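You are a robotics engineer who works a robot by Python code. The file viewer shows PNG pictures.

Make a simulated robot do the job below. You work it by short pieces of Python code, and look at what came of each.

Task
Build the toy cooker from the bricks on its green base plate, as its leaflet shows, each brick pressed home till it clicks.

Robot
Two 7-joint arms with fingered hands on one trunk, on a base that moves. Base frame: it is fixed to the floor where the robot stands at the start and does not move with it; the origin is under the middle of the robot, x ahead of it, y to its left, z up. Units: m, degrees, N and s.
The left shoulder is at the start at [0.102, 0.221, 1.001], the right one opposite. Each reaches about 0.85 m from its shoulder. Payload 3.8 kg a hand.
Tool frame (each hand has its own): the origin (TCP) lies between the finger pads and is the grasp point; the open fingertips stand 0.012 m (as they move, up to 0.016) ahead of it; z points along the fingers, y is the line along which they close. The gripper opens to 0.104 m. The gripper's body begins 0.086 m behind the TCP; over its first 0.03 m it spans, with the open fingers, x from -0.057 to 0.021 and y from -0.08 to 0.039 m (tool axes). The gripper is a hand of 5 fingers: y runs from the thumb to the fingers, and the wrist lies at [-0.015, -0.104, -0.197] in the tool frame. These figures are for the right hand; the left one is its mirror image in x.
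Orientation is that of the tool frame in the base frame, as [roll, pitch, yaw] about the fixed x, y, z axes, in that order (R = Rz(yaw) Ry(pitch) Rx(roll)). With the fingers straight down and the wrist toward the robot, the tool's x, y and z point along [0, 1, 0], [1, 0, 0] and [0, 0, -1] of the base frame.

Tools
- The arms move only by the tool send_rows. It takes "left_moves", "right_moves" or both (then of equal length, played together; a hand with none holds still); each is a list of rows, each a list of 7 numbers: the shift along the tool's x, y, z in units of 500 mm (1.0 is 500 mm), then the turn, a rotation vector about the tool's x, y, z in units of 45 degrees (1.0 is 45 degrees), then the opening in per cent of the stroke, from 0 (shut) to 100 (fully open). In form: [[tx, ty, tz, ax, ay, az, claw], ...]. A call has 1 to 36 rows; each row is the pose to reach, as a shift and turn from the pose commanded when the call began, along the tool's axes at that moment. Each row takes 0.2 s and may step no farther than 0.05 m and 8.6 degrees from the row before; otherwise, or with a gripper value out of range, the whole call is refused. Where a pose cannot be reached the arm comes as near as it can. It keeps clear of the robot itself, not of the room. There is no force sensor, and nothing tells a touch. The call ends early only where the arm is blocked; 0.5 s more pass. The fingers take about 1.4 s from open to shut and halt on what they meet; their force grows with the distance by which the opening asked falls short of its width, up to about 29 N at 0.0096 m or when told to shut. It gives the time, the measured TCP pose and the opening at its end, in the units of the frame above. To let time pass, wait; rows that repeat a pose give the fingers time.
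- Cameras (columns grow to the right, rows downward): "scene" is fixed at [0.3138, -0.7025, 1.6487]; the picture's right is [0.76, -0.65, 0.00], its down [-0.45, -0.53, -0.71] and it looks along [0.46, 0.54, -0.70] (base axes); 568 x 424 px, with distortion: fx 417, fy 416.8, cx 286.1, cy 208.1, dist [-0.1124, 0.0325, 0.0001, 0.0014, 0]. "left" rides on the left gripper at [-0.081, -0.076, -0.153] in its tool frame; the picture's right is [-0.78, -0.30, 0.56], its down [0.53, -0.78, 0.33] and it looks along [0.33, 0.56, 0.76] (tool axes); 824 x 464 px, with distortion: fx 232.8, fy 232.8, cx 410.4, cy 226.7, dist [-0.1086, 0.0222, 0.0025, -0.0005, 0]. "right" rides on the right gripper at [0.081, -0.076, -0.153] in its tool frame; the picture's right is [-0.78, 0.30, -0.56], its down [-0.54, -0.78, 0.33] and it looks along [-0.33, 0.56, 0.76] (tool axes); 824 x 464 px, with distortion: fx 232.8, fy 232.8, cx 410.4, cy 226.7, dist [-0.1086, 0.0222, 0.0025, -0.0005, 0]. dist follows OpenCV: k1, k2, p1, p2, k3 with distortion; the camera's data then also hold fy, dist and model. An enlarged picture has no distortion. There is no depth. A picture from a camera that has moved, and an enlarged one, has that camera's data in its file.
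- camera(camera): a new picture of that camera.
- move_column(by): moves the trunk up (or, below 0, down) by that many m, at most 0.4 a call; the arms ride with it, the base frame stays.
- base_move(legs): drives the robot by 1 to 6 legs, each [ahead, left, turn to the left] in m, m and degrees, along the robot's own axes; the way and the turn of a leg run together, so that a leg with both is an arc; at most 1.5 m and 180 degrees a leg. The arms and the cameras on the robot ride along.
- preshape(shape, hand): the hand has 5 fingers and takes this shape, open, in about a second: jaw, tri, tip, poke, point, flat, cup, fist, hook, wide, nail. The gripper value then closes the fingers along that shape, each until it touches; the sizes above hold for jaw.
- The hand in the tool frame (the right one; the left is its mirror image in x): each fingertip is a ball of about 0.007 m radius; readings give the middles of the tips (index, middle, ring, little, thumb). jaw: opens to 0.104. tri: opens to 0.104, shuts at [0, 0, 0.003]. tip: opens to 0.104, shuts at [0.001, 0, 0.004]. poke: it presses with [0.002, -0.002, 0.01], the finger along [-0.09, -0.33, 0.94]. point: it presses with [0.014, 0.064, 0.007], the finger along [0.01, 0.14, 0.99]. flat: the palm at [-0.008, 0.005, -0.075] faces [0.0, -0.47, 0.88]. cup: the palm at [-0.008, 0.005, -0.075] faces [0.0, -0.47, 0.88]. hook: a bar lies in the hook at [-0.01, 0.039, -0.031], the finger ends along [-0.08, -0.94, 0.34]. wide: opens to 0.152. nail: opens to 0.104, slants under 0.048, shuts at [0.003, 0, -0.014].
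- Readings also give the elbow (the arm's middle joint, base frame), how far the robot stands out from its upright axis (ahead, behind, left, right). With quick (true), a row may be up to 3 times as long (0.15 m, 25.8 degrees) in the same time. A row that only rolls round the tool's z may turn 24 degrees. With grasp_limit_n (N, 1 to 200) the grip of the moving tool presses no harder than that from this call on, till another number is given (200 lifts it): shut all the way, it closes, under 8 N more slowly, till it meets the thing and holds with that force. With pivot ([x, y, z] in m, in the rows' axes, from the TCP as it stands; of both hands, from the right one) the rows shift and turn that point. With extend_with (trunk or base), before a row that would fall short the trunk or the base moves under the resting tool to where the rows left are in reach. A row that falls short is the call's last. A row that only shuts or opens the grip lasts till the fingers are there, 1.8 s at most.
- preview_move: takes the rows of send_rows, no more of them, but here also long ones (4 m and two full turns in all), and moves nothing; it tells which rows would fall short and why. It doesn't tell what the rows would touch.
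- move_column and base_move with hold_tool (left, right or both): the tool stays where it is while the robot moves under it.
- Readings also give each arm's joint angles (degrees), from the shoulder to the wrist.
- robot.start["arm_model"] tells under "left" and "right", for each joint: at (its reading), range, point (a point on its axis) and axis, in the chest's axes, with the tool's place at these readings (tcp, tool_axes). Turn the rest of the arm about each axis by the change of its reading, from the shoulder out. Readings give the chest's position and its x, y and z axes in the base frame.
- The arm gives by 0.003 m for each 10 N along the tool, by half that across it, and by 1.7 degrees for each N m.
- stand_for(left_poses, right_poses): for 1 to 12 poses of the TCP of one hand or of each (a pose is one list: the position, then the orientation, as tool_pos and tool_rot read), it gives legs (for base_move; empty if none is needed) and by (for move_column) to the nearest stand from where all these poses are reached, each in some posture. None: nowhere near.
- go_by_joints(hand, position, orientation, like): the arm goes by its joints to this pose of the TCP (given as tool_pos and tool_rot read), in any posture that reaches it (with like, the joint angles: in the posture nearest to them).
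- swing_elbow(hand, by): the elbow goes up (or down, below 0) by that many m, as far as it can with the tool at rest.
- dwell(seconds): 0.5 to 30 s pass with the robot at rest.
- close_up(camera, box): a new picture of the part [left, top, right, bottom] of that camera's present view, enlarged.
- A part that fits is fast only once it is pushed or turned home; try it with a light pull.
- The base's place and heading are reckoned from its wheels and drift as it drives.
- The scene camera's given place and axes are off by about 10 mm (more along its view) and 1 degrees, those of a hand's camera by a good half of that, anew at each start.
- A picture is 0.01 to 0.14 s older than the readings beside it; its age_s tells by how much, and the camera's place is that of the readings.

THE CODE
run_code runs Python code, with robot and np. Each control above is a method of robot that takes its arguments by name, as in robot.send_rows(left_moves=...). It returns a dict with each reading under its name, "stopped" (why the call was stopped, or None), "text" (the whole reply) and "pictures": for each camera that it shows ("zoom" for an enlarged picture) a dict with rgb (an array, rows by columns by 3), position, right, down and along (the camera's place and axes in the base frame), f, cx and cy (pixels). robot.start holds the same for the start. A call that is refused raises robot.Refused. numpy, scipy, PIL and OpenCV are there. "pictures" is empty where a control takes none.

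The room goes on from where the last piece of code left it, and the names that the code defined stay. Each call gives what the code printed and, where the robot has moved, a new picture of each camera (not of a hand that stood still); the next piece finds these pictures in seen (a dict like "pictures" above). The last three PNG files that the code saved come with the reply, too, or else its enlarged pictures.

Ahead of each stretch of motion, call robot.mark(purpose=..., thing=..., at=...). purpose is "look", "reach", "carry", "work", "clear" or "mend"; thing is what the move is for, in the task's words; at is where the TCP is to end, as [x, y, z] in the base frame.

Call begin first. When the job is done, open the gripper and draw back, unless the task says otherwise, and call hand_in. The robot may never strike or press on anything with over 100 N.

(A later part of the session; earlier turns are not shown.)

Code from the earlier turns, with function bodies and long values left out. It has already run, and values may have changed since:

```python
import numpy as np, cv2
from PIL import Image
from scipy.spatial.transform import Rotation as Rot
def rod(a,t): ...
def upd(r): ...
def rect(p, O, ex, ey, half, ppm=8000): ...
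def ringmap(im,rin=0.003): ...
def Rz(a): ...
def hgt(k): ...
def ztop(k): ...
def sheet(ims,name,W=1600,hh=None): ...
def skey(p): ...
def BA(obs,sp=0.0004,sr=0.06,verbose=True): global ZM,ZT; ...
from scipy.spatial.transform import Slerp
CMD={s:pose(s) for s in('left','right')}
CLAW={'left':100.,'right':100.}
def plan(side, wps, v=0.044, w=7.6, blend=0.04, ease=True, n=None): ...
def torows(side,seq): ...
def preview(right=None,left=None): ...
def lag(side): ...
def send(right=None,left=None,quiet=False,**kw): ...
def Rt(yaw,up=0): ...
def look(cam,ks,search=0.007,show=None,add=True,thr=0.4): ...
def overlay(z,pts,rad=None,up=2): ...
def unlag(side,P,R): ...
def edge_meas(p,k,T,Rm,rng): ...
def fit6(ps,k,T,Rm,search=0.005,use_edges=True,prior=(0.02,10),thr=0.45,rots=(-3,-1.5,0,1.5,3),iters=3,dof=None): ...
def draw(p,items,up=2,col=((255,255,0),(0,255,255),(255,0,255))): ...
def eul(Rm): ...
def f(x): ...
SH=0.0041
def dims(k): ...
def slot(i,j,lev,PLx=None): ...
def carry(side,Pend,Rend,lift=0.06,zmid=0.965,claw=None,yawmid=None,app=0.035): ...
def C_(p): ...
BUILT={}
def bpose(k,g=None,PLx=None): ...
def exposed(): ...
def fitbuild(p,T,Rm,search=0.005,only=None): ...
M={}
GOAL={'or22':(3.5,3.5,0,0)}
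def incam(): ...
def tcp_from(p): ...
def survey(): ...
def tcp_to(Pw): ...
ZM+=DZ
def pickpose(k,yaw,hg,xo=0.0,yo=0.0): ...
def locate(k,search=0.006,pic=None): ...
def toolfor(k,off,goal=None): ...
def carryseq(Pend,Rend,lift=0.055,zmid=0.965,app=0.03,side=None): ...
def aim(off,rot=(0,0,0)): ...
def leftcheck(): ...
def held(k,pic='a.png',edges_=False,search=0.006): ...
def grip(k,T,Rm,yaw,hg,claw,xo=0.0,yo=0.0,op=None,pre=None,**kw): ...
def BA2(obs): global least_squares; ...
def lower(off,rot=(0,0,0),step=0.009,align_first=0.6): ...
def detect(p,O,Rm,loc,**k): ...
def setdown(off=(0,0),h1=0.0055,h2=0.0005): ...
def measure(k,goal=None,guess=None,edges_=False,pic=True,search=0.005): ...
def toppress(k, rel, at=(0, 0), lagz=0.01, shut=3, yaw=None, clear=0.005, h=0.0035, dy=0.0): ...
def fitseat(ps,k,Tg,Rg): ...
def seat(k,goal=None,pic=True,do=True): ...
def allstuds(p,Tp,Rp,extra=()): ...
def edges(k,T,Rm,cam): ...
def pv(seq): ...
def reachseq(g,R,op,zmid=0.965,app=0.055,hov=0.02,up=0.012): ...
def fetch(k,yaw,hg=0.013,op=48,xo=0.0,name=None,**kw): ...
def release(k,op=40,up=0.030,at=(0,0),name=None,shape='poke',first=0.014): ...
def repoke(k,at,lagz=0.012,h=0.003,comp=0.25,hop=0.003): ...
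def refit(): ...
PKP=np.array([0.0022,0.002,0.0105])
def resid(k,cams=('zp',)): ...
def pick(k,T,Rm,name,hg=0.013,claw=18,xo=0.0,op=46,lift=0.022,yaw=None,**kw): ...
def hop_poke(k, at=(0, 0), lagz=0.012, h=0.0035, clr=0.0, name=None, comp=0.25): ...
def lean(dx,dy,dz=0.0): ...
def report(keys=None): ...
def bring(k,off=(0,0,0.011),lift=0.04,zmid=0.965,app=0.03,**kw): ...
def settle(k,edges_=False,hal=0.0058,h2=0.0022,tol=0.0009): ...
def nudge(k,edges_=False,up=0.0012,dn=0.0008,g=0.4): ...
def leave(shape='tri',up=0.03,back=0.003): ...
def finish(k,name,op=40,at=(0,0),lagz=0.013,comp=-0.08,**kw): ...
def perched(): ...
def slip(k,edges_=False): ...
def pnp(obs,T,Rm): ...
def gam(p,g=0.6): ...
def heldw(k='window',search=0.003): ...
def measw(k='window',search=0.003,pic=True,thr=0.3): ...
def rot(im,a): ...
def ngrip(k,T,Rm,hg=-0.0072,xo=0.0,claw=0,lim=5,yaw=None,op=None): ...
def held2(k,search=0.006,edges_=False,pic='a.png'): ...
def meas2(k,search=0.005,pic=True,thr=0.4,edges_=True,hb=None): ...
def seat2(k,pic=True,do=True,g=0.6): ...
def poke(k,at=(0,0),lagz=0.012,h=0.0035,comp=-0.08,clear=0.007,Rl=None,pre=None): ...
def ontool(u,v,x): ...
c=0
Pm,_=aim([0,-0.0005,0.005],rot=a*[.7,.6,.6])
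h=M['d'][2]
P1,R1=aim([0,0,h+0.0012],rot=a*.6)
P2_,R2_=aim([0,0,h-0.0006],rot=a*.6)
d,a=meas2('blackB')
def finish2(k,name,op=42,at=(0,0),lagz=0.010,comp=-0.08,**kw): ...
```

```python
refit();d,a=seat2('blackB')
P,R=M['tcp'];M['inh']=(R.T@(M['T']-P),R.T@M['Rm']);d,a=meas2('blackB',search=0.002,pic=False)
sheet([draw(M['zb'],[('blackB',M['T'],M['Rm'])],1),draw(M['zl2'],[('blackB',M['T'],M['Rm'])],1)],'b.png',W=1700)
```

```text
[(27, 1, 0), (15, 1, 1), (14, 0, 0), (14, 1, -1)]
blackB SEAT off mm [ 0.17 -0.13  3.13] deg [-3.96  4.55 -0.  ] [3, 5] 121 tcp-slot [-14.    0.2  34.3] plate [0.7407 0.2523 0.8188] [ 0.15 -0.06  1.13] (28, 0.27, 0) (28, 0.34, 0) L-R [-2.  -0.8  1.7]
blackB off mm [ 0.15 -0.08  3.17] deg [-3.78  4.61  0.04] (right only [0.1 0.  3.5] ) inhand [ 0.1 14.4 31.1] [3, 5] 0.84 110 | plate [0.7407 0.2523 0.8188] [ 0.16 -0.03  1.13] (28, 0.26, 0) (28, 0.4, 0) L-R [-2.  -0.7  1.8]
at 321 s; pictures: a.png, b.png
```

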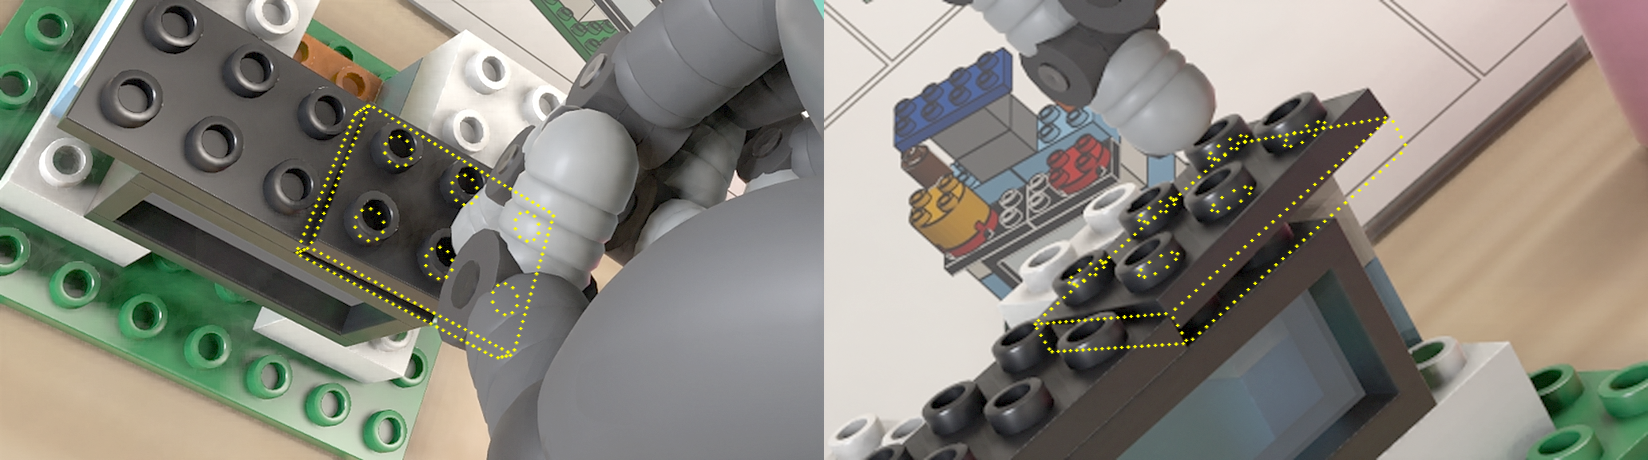

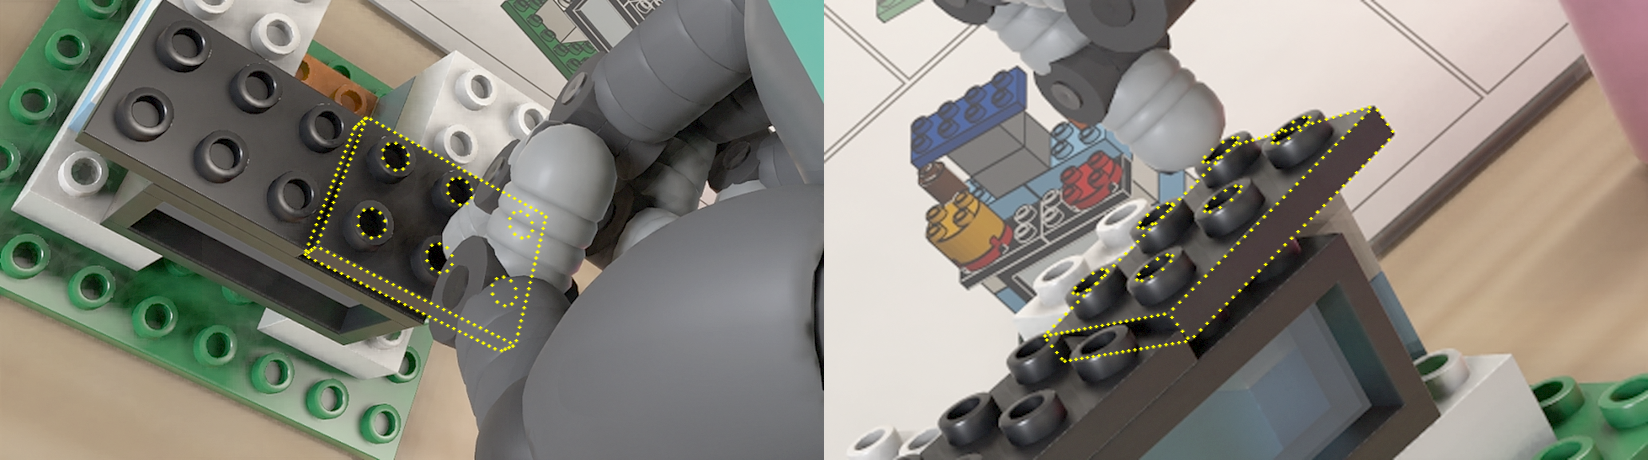

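```python
d,a=seat2('blackB',do=False,pic=False)
Pc,Rc=CMD['right']
r=poke('blackB',at=(0,-0.001),lagz=0.0105,h=0.004,clear=0.010);print(r['right_fingertips'][0])
d,a=seat2('blackB')
```

```text
blackB SEAT off mm [ 0.17 -0.13  3.16] deg [-3.89  4.54  0.07] [3, 5] 114 tcp-slot [-14.1   0.2  34.4] 
right t 322.6 pos [0.7259, 0.2242, 0.8996] [179.6, -0.8, 89.4] w 0.0002 lag [2.7 0.3 8.8] [ 0.8  -0.41  0.02] q [84, 10, -91, 82, 43, -96, 107] elb [ 0.68 -0.11  1.13]
[0.0031, -0.0033, 0.0007]
blackB SEAT off mm [ 0.08  0.06 -0.21] deg [ 0.45 -0.21  0.07] [2, 3] 97 tcp-slot [ 1.5 -3.2 16.1] plate [0.7399 0.2518 0.819 ] [ 0.26 -0.09  1.14] (27, 0.2, 0) (27, 0.39, 0) L-R [ 0.2 -0.2  0.1]
at 323 s; pictures: scene, right, a.png
```

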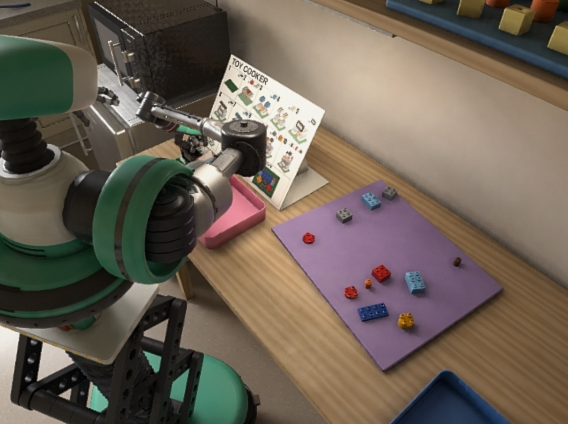

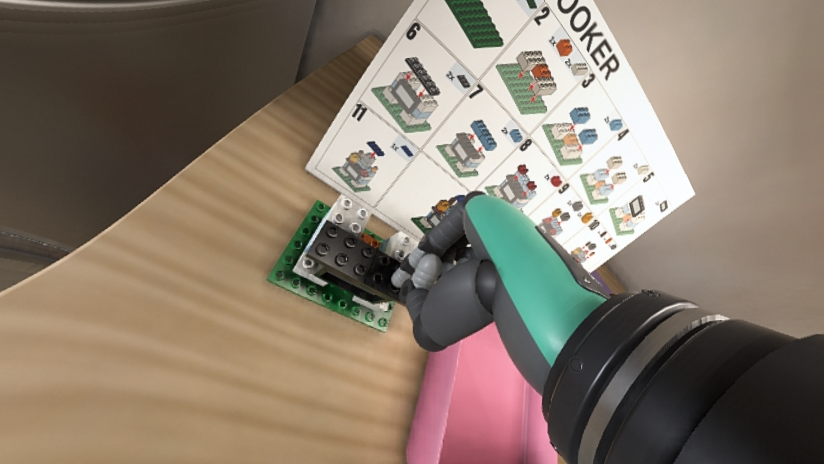

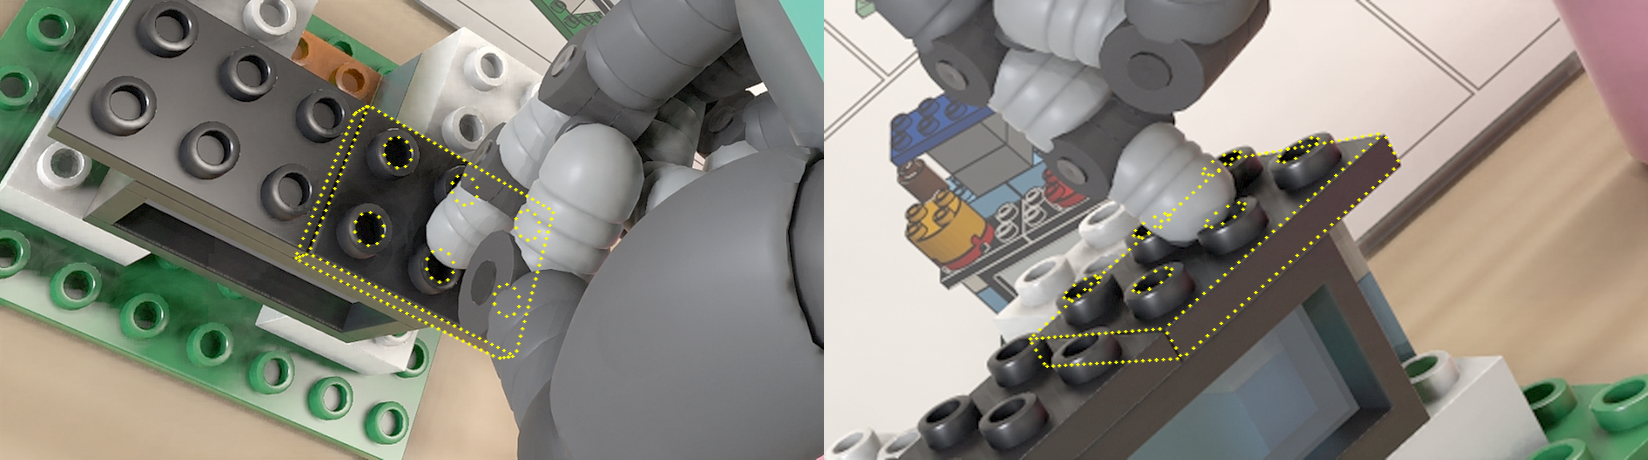

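```python
leave(shape='nail',back=0.002)
d,a=seat2('blackB',pic=False)
assert abs(d[2])<0.0004 and max(abs(a[:2]))<1.0
BUILT['blackB']=GOAL['blackB'];report(['blackA','blackB'])
Image.fromarray(draw(M['zb'],[('blackB',M['Tg'],M['Rg'])],1)).save('b.png')
g,R=pickpose('blueD',59,0.001)
robot.mark(purpose='reach',thing='light-blue 2x3 brick',at=g.tolist())
seq=reachseq(g,R,42,hov=0.024,app=0.06);pv(seq)
r=send(right=seq);leftcheck()
T,Rm=locate('blueD',pic='a.png')
```

```text
blackB SEAT off mm [ 0.17 -0.23 -0.38] deg [-0.3  -0.46 -0.05] [4, 6] 155 tcp-slot [-4.2 -3.7 46.2] plate [0.7401 0.2531 0.8196] [ 0.25 -0.06  1.19] (29, 0.18, 0) (28, 0.3, 1) L-R [-1.6 -1.3  1.3]
plate [0.7401 0.2531 0.8196] [ 0.23 -0.06  1.19] (35, 0.25, 0) (33, 0.25, 0) L-R [-1.7 -1.2  1.3]
zp blackA [[0.1, -0.0], [0.1, -0.1], [0.1, -0.2], [-0.0, -0.1], [-0.0, -0.1], [0.0, 0.0]]
zp blackB [[-0.1, -0.1], [-0.1, 0.0], [-0.4, -0.2], [-0.3, -0.1], [-0.0, 0.0], [-0.1, -0.0]]
zl blackA [[0.2, 0.1], [0.3, 0.2], [0.2, -0.0], [-0.0, -0.2], [-0.1, -0.0], [0.0, -0.0]]
zl blackB [[0.0, -0.0], [0.0, 0.0], [0.0, 0.1], [0.1, 0.1], [-0.0, 0.0], [0.0, -0.1]]
right t 329.1 pos [0.8948, -0.4765, 0.8568] [-179.8, -0.2, 59.3] w 0.0436 lag [ 2.3 -0.7 -0.1] [0.27 0.07 0.3 ] q [79, 112, -102, 105, 48, -48, 81] elb [ 0.52 -0.54  1.21]
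plate by left cam [0.7384 0.2518 0.8208] [-0.02  0.06  1.06] (33, 0.37, 0)
blueD at [ 0.8937 -0.4728  0.8318] [-9.0000e-02  3.0000e-02 -1.2327e+02] vs [  0.8925  -0.4758 239.0949] [6] 0.06 tcp-cmd [ 2.1  0.3 -0.7]
at 329 s; pictures: scene, right, b.png, a.png
```

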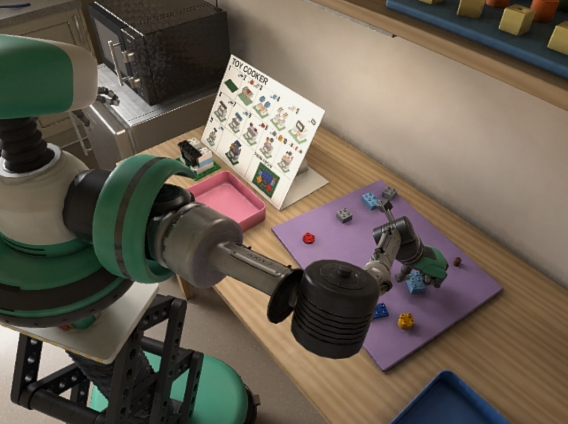

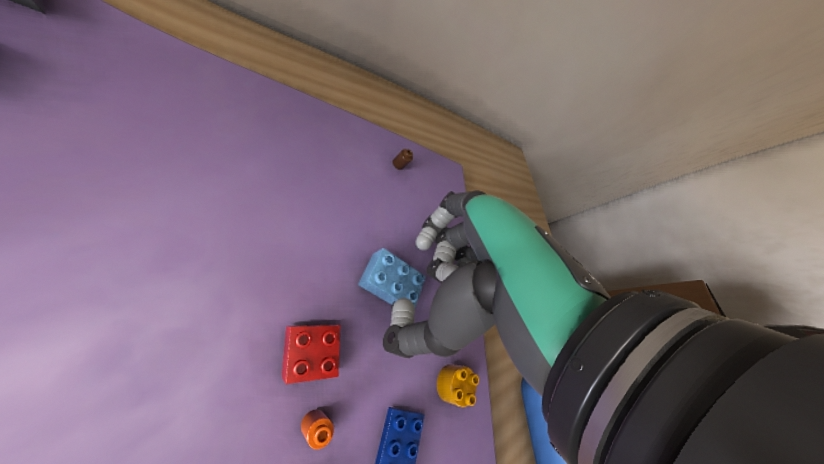

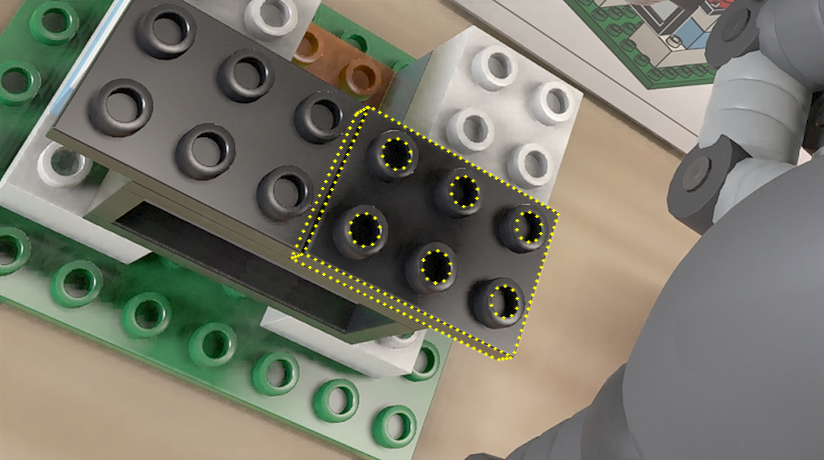

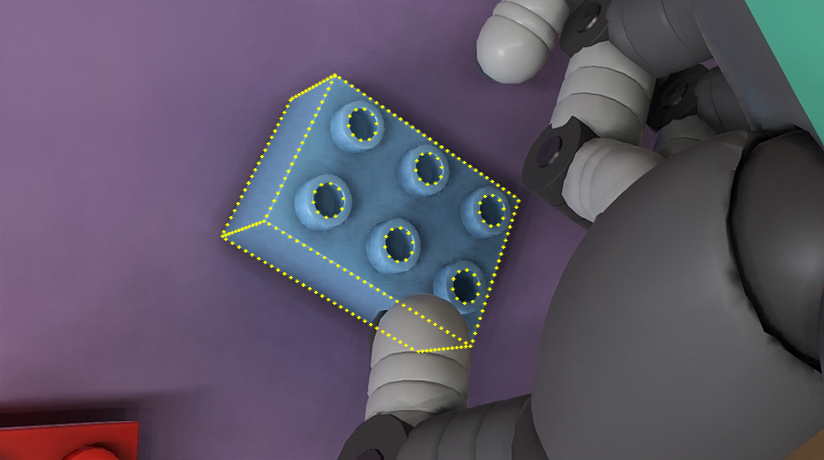

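```python
GOAL['blueD']=(5,3.5,3,-90)
T1_,Rm1=ngrip('blueD',T,Rm,hg=0.0008,xo=0.0,op=41,lim=6)
P0,R0_=CMD['right']
robot.mark(purpose='carry',thing='light-blue 2x3 brick',at=(slot(5,3.5,3)).tolist())
r=send(right=[(P0+[0,0,0.008],R0_,0),(P0+[0,0,0.016],R0_,0),(P0+[0,0,0.024],R0_,0)]);print(r['right_fingertips'])
T,Rm,info=held2('blueD')
```

```text
right t 331.6 pos [0.8929, -0.4743, 0.8322] [179.8, 0.4, 57.4] w 0.0271 lag [ 1.8 -0.4 -1.1] [-0.22  0.13  0.08] q [79, 109, -105, 103, 43, -48, 88] elb [ 0.54 -0.53  1.2 ]
[[0.0018, 0.0198, -0.0142], [-0.0091, -0.0041, -0.0502], [-0.025, -0.0071, -0.0594], [-0.0362, -0.0074, -0.0657], [0.0024, -0.0241, -0.0149]]
blueD gripped [ 0.8936 -0.4728  0.8314] [   0.47    0.2  -122.58] inhand [ 0.3 -0.4  0.5] [4] 0.08
right t 332.6 pos [0.893, -0.473, 0.8568] [179.8, 0.4, 57.4] w 0.0267 lag [ 1.9  0.9 -0.5] [-0.22  0.13  0.08] q [79, 112, -101, 106, 46, -51, 84] elb [ 0.52 -0.54  1.21]
[[0.0018, 0.0198, -0.0142], [-0.0091, -0.0025, -0.0582], [-0.0254, -0.0047, -0.0651], [-0.0374, -0.0068, -0.07], [0.0014, -0.0226, -0.0153]]
blueD held [ 0.8938 -0.4713  0.8546] [   0.42    0.25 -122.82] inhand [ 0.4 -0.3  0.7] [4] 0.08
at 333 s; pictures: scene, right, b.png, a.png
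```

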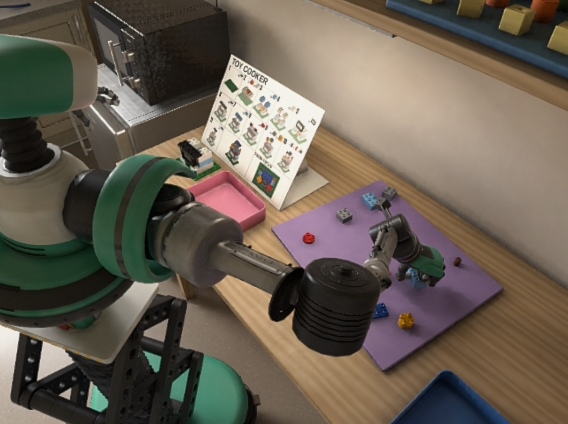

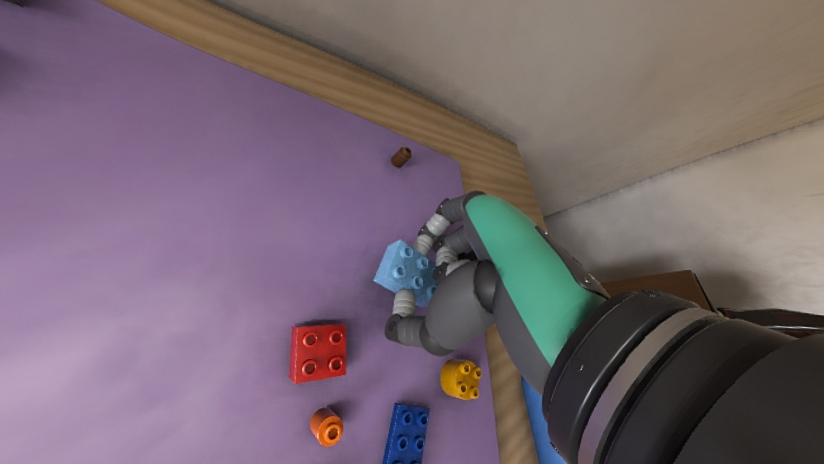

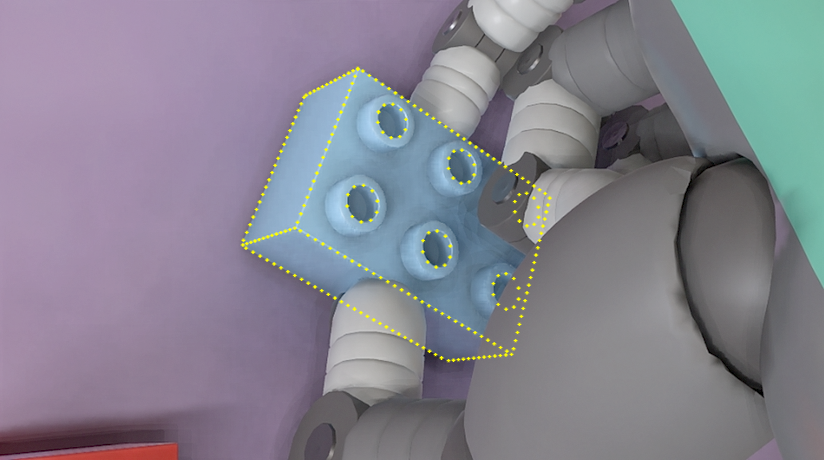

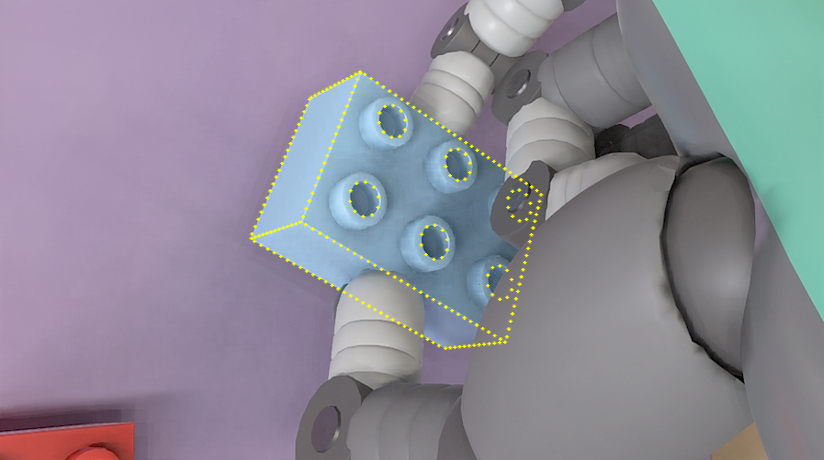

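```python
def bring2(k,off=(0,0,0.012),lift=0.04,zmid=0.965,app=0.03,**kw):
    Ph,Rh=toolfor(k,list(off));print(np.round(Ph,4),eul(Rh))
    seq=carryseq(Ph,Rh,lift=lift,zmid=zmid,app=app)[1:];pv(seq);send(right=seq)
    return meas2(k,**kw)
d,a=bring2('blueD',off=(0.001,0,0.015))
```

```text
[0.7579 0.2291 0.8994] [-179.82    0.55   91.39]
right t 337.2 pos [0.7584, 0.2285, 0.898] [-179.4, 0.4, 91.3] w 0.0265 lag [ 0.5 -0.6 -1.4] [ 0.14  0.42 -0.1 ] q [85, 10, -90, 76, 44, -92, 100] elb [ 0.68 -0.11  1.13]
blueD off mm [ 2.11  2.42 12.45] deg [ 0.16 -0.05  0.51] (right only [ 1.8  2.6 13. ] ) inhand [0.3 0.4 1.6] [4] 0.63 158 | plate [0.7402 0.2521 0.8197] [ 0.19 -0.03  1.13] (25, 0.2, 0) (30, 0.34, 0) L-R [-1.6 -0.6  1.1]
at 337 s; pictures: scene, right, a.png
```

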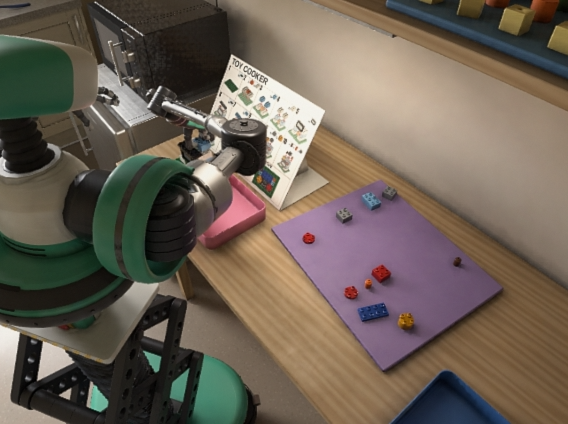

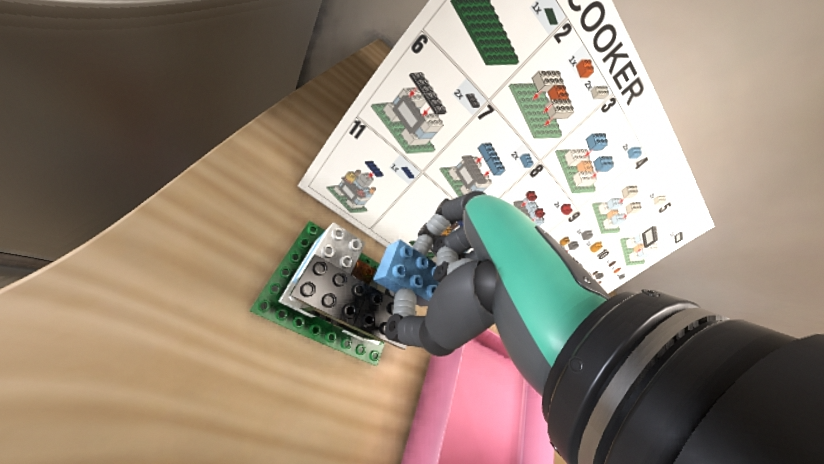

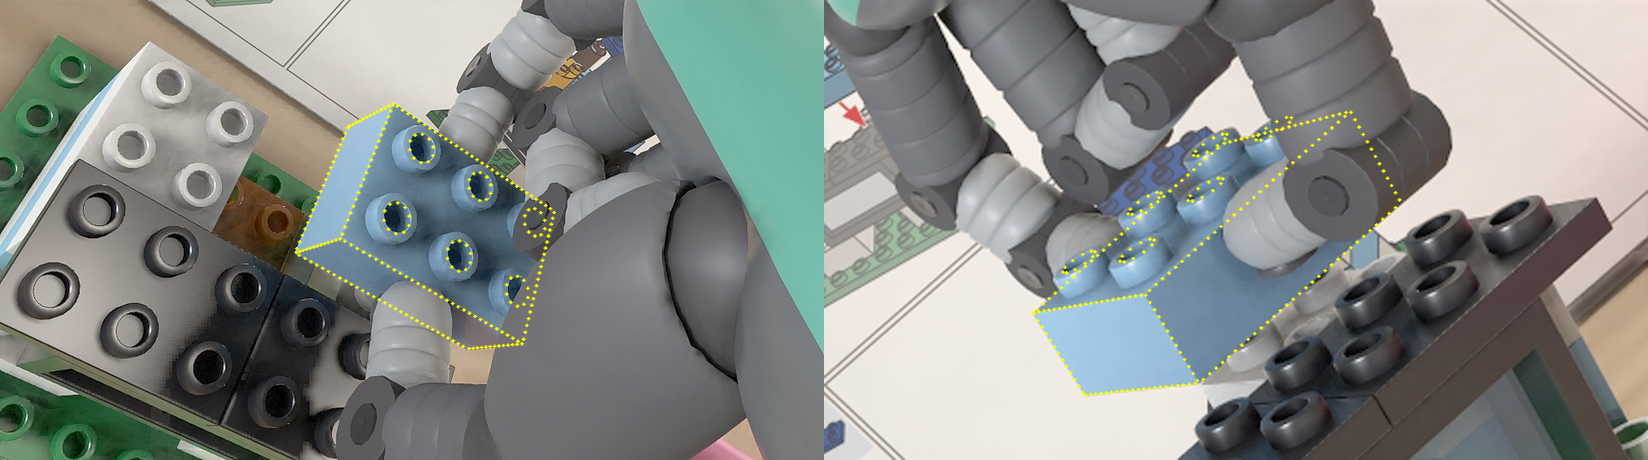

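```python
def settle2(k,off=(0,0),hal=0.0072,h2=0.0022,tol=0.0009,fin=0.3,**kw):
    c=CLAW['right'];off=np.array(off,float)
    for it in range(2):
        if it>0 and np.linalg.norm(M['d'][:2]-off)<tol: break
        P1,R1=aim([*off,min(hal,M['d'][2])],rot=M['a']*(0.2 if it==0 else 0.6));P0,R0_=CMD['right']
        ang=np.degrees(np.linalg.norm(Rot.from_matrix(R0_.T@R1).as_rotvec()))
        n=1 if np.linalg.norm(P1-P0)<0.007 and ang<4 else 2
        Rh=Slerp([0,1],Rot.from_matrix([R0_,R1]))(0.6 if ang>4 else 1).as_matrix()
        send(right=[(np.r_[P0[:2]*.3+P1[:2]*.7,P0[2]*.45+P1[2]*.55],Rh,c)]*(n-1)+[(P1,R1,c)],quiet=True);meas2(k,pic=False,**kw)
    P1,R1=aim([*(off*.8),min(0.0056,M['d'][2])],rot=M['a']*.65);P2_,R2_=aim([*(off*fin),h2],rot=M['a']*.65)
    send(right=[(P1,R1,c),(P2_,R2_,c)]);return meas2(k,**kw)
def slip2(k,up=0.001,dn=0.0007,**kw):
    a=M['a'];h=M['d'][2];c=CLAW['right']
    P1,R1=aim([0,0,h+up],rot=a*.6);P2_,R2_=aim([0,0,h-dn],rot=a*.6)
    send(right=[(P1,R1,c),(P2_,R2_,c)]);return meas2(k,**kw)
d,a=settle2('blueD',off=(0.0005,0))
```

```text
blueD off mm [ 0.47 -0.34  7.27] deg [-0.19 -0.21 -0.14] (right only [0.2 0.  7.9] ) inhand [0.3 0.3 1.5] [4] 0.7 156 | plate [0.7401 0.2526 0.8204] [ 0.12 -0.06  1.2 ] (24, 0.17, 0) (29, 0.26, 0) L-R [-1.5 -1.   0.5]
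right t 338.6 pos [0.7575, 0.2272, 0.8891] [-179.6, 0.6, 91.0] w 0.0265 lag [1.5 0.2 0.1] [ 0.01  0.11 -0.04] q [84, 10, -91, 76, 43, -92, 100] elb [ 0.68 -0.11  1.12]
blueD off mm [ 0.53 -0.17  2.84] deg [ 0.01 -0.49  0.24] (right only [-0.   0.   3.5] ) inhand [0.3 0.6 1.6] [4] 0.58 144 | plate [0.7396 0.2526 0.8192] [0.24 0.06 1.12] (25, 0.16, 0) (28, 0.21, 0) L-R [-0.9 -1.   1.7]
at 339 s; pictures: scene, right, a.png
```

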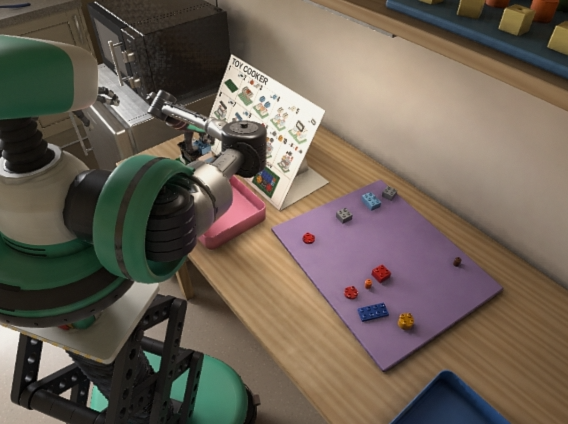

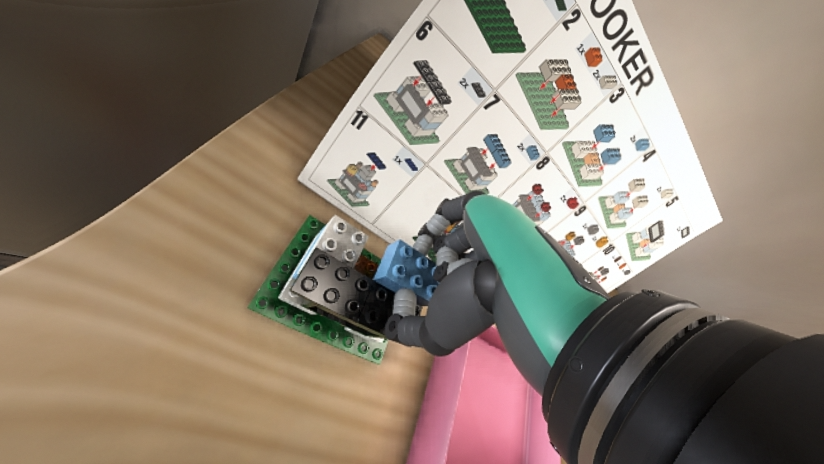

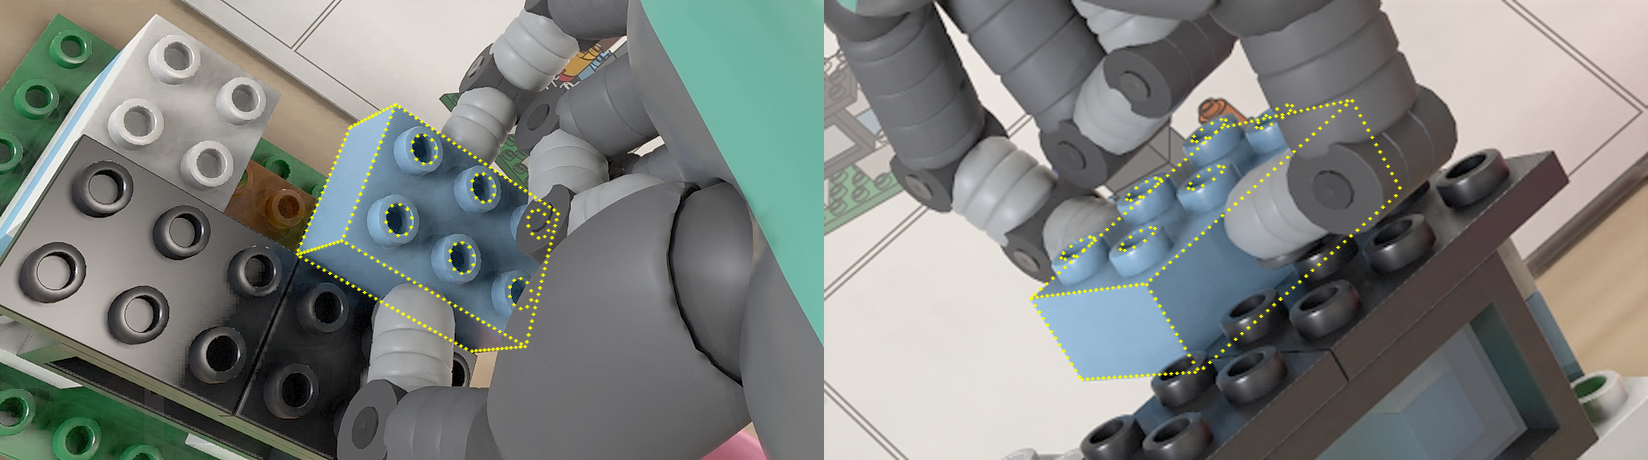

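```python
def release(k,op=40,up=0.030,at=(0,0),name=None,shape='poke',first=0.014,ease=0.001):
    Pc,Rc=CMD['right'];Rl=Rt(eul(Rc)[2])
    top=tcp_to(M['Tg']+M['Rp']@[at[0],at[1],0]+[0,0,hgt(k)]-Rl@PKP)
    Pe=np.r_[top[:2],max(Pc[2]+up,top[2]+0.0035+SH+0.008)]
    robot.mark(purpose='work',thing=name or k,at=top.tolist())
    Rh=Slerp([0,1],Rot.from_matrix([Rc,Rl]))(0.4).as_matrix();Pr=Pc+[0,0,ease]
    pre=[(Pr,Rc,CLAW['right'])] if ease else []
    send(right=pre+[(Pr,Rc,op),(Pr+[0,0,first*.55],Rc,op),(np.r_[Pc[:2],max(Pc[2]+first,Pe[2]-0.012)],Rh,op),(Pe,Rl,op)])
    if shape: upd(robot.preshape(shape=shape,hand='right'));CLAW['right']=100.
d,a=finish2('blueD','light-blue 2x3 brick',at=(0,-0.008),up=0.04,op=41,lagz=0.011)
```

```text
right t 340.9 pos [0.7557, 0.2173, 0.9279] [179.9, 0.1, 90.9] w 0.0426 lag [ 1.4  0.1 -2. ] [-0.1  -0.1  -0.14] q [86, 13, -88, 82, 44, -96, 100] elb [ 0.69 -0.12  1.14]
blueD SEAT off mm [ 0.27 -0.06  3.06] deg [-0.26  0.3   0.13] [4] 185 tcp-slot [-2.2 -9.6 44.9] plate [0.7407 0.2521 0.8199] [ 0.14 -0.09  1.06] (26, 0.2, 0) (31, 0.26, 0) L-R [-1.9 -1.   1. ]
right t 343.8 pos [0.7582, 0.2165, 0.9134] [179.5, -0.3, 90.7] w 0.0001 lag [ 2.7 -0.2  9.7] [ 0.31 -0.5  -0.34] q [86, 13, -90, 81, 44, -94, 101] elb [ 0.69 -0.13  1.13]
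[0.0034, -0.0021, 0.0027]
blueD SEAT off mm [ 0.46 -0.06 -0.41] deg [-0.02 -0.67  0.18] [4] 158 tcp-slot [  1.2 -11.1  29.6] plate [0.7402 0.2524 0.8188] [0.12 0.   1.11] (26, 0.19, 0) (32, 0.27, 0) L-R [ 0.  -3.2  1.5]
at 344 s; pictures: scene, right, a.png
```

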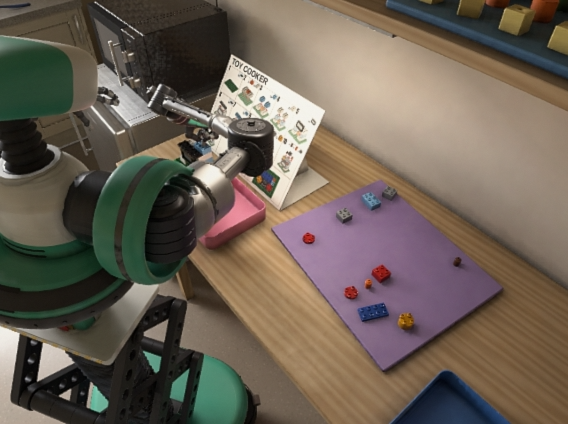

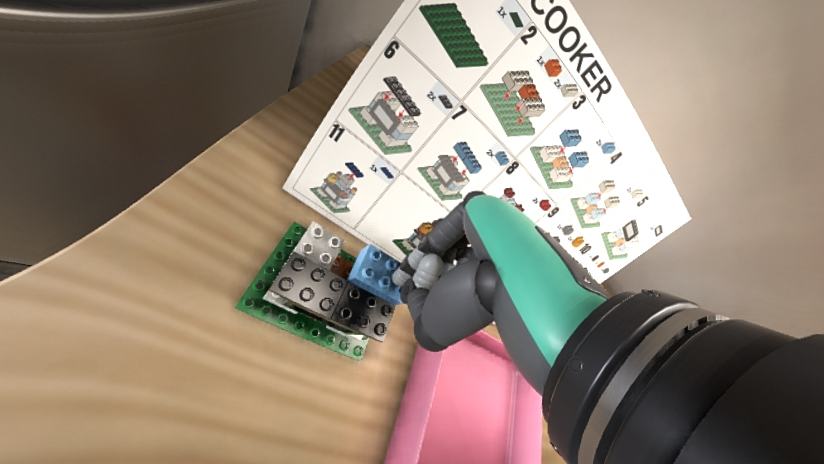

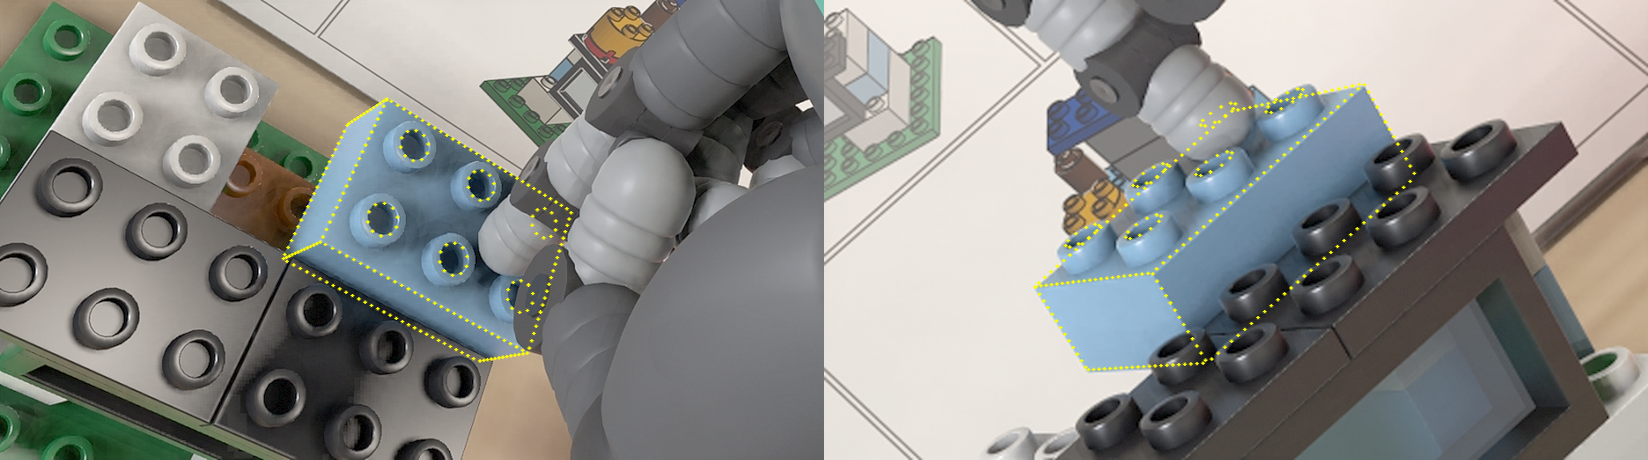

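```python
leave(shape='nail',back=0.002)
d,a=seat2('blueD',pic=False,g=1.0)
BUILT['blueD']=GOAL['blueD'];report(['blueD','blackB'])
assert abs(d[2])<0.0005 and max(abs(a[:2]))<1.0
Image.fromarray(draw(M['zb'],[('blueD',M['Tg'],M['Rg'])],1)).save('b.png')
def nfetch(k,yaw,hg,name,op=41,xo=0.0,yo=0.0,hov=0.024,**kw):
    g,R=pickpose(k,yaw,hg,xo=xo,yo=yo)
    seq=reachseq(g,R,op,hov=hov,app=hov+0.036,**kw);pv(seq)
    robot.mark(purpose='reach',thing=name,at=g.tolist())
    r=send(right=seq);leftcheck()
    return locate(k,pic='a.png')
T,Rm=nfetch('blueA',78,0.001,'light-blue 2x3 brick',op=39,yo=-0.001)
```

```text
blueD SEAT off mm [ 0.39 -0.05 -0.3 ] deg [ 0.   -0.68  0.18] [6, 6] 172 tcp-slot [ -3.3 -11.3  58.8] plate [0.7411 0.2511 0.8198] [ 0.19 -0.11  1.11] (26, 0.21, 0) (29, 0.24, 0) L-R [-1.1 -1.3  0.1]
plate [0.741  0.2511 0.8199] [ 0.13 -0.07  1.12] (32, 0.22, 0) (34, 0.31, 0) L-R [-1.2 -1.1 -0.1]
zp blackB [[-0.1, -0.1], [-0.2, -0.1], [0.0, -0.0]]
zp blueD [[-0.1, 0.0], [-0.1, 0.1], [0.0, 0.0], [0.0, 0.0], [-0.1, 0.0], [-0.2, 0.0]]
zl blackB [[0.1, -0.0], [0.0, -0.0], [0.3, 0.1], [0.1, 0.2], [0.0, -0.1], [-0.1, -0.2]]
zl blueD [[-0.1, -0.1], [-0.0, 0.0]]
right t 349.8 pos [1.0192, -0.2197, 0.8551] [-179.8, 0.1, 78.1] w 0.041 lag [ 1.2  1.1 -1.8] [-0.06  0.22  0.1 ] q [80, 73, -92, 85, 50, -57, 74] elb [ 0.68 -0.42  1.15]
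plate by left cam [0.74   0.2499 0.8197] [-0.07  0.01  1.02] (35, 0.34, 0)
blueA at [ 1.0178 -0.221   0.8312] [ 1.7000e-01  4.0000e-02 -1.0161e+02] vs [ 1.019000e+00 -2.210000e-01  2.583254e+02] [6] 0.13 tcp-cmd [-0.2  0.8 -3.1]
at 350 s; pictures: scene, right, b.png, a.png
```

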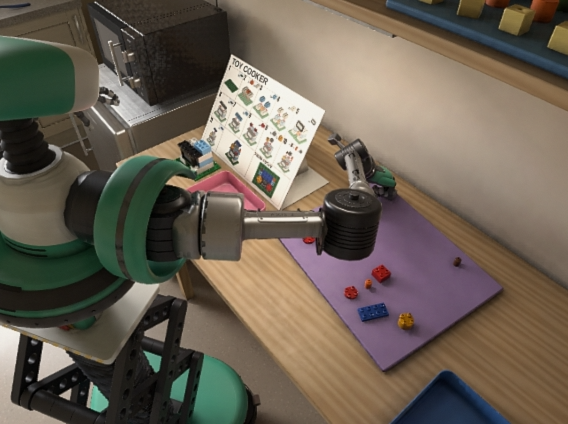

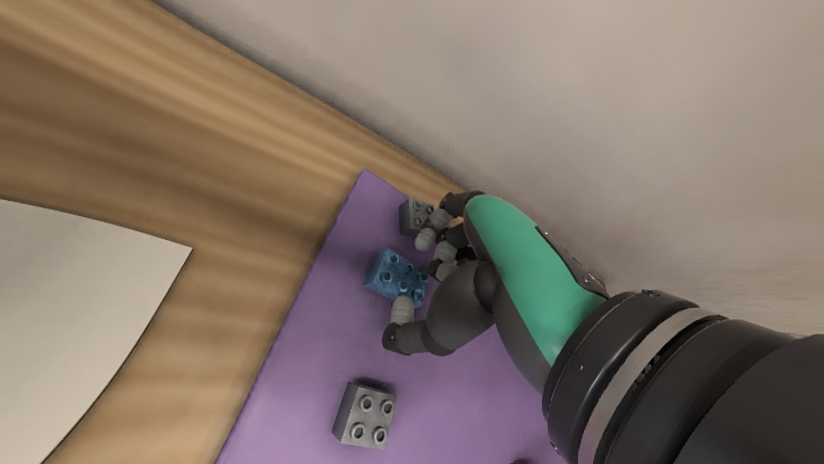

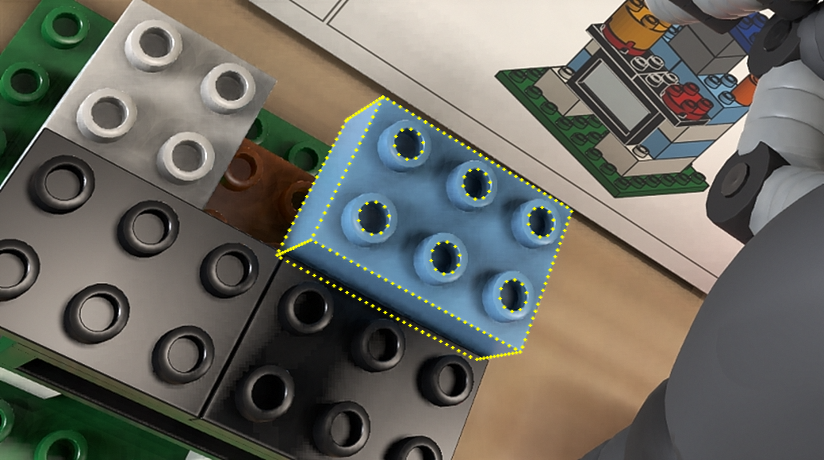

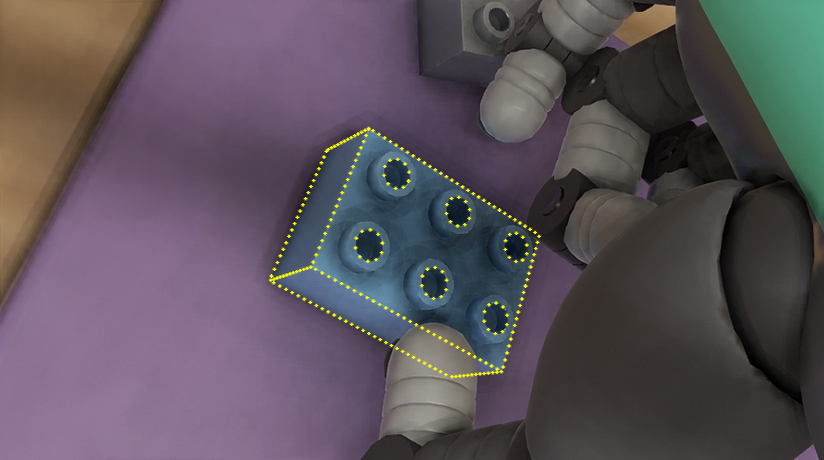

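```python
def npick(k,T,Rm,name,hg=0.0008,xo=0.0,yo=0.0,op=41,lim=6,edges_=False,**kw):
    T1_,Rm1=ngrip(k,T+CMD['right'][1][:,1]*[1,1,0]*yo,Rm,hg=hg,xo=xo,op=op,lim=lim,**kw);i0=M['inh'][0].copy()
    P0,R0_=CMD['right']
    robot.mark(purpose='carry',thing=name,at=(bpose(k,GOAL[k])[0]).tolist())
    r=send(right=[(P0+[0,0,0.008],R0_,0),(P0+[0,0,0.016],R0_,0),(P0+[0,0,0.024],R0_,0)]);print(r['right_fingertips'][0],r['right_fingertips'][4])
    T,Rm,info=held2(k,edges_=edges_);M['slip']=M['inh'][0]-i0
    return T,Rm,info
GOAL['blueA']=(2,3.5,3,-90)
T,Rm,info=npick('blueA',T,Rm,'light-blue 2x3 brick',xo=-0.002,yo=-0.001,op=39)
assert info['ns'][0]>=4 and T[2]>ZM+0.018 and abs(M['slip'][2])<0.002
d,a=bring2('blueA',off=(0.001,0.004,0.020),app=0.035)
```

```text
right t 352.0 pos [1.0165, -0.2241, 0.8342] [-179.9, 0.1, 78.1] w 0.0274 lag [ 0.1  0.4 -1. ] [-0.15  0.28 -0.06] q [78, 72, -92, 84, 48, -55, 76] elb [ 0.68 -0.41  1.14]
[[0.0018, 0.0199, -0.0147], [-0.0092, -0.0042, -0.0508], [-0.0253, -0.0073, -0.0592], [-0.036, -0.0065, -0.0656], [0.0025, -0.023, -0.0145]]
blueA gripped [ 1.0173 -0.2212  0.8308] [  -0.34   -0.46 -101.44] inhand [2.7 0.2 1.3] [5] 0.18
right t 353.1 pos [1.0178, -0.2246, 0.8574] [-179.9, 0.1, 78.1] w 0.0266 lag [ 1.4 -0.1 -1.8] [-0.15  0.28 -0.06] q [80, 74, -91, 86, 49, -58, 74] elb [ 0.67 -0.42  1.15]
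[0.0036, 0.02, -0.0129] [0.0016, -0.0215, -0.0147]
blueA held [ 1.0182 -0.2202  0.8563] [  -0.28   -0.18 -101.07] inhand [3.1 0.2 1.7] [4] 0.01
[0.7573 0.2763 0.9054] [ 1.7987e+02 -5.0000e-02  9.0330e+01]
right t 357.4 pos [0.7565, 0.2763, 0.9045] [180.0, -0.1, 90.6] w 0.0265 lag [-0.8 -0.  -0.9] [0.05 0.13 0.27] q [85, -1, -90, 60, 44, -89, 97] elb [ 0.65 -0.07  1.13]
blueA off mm [-0.11  4.51 18.44] deg [0.31 0.31 0.46] (right only [-0.2  4.6 18.6] ) inhand [3.5 0.2 1.7] [4] 0.57 157 | plate [0.7408 0.2525 0.8201] [-0.12 -0.14  1.11] (17, 0.11, 0) (31, 0.34, 0) L-R [-0.8 -2.4 -0.1]
at 357 s; pictures: scene, right, b.png, a.png
```

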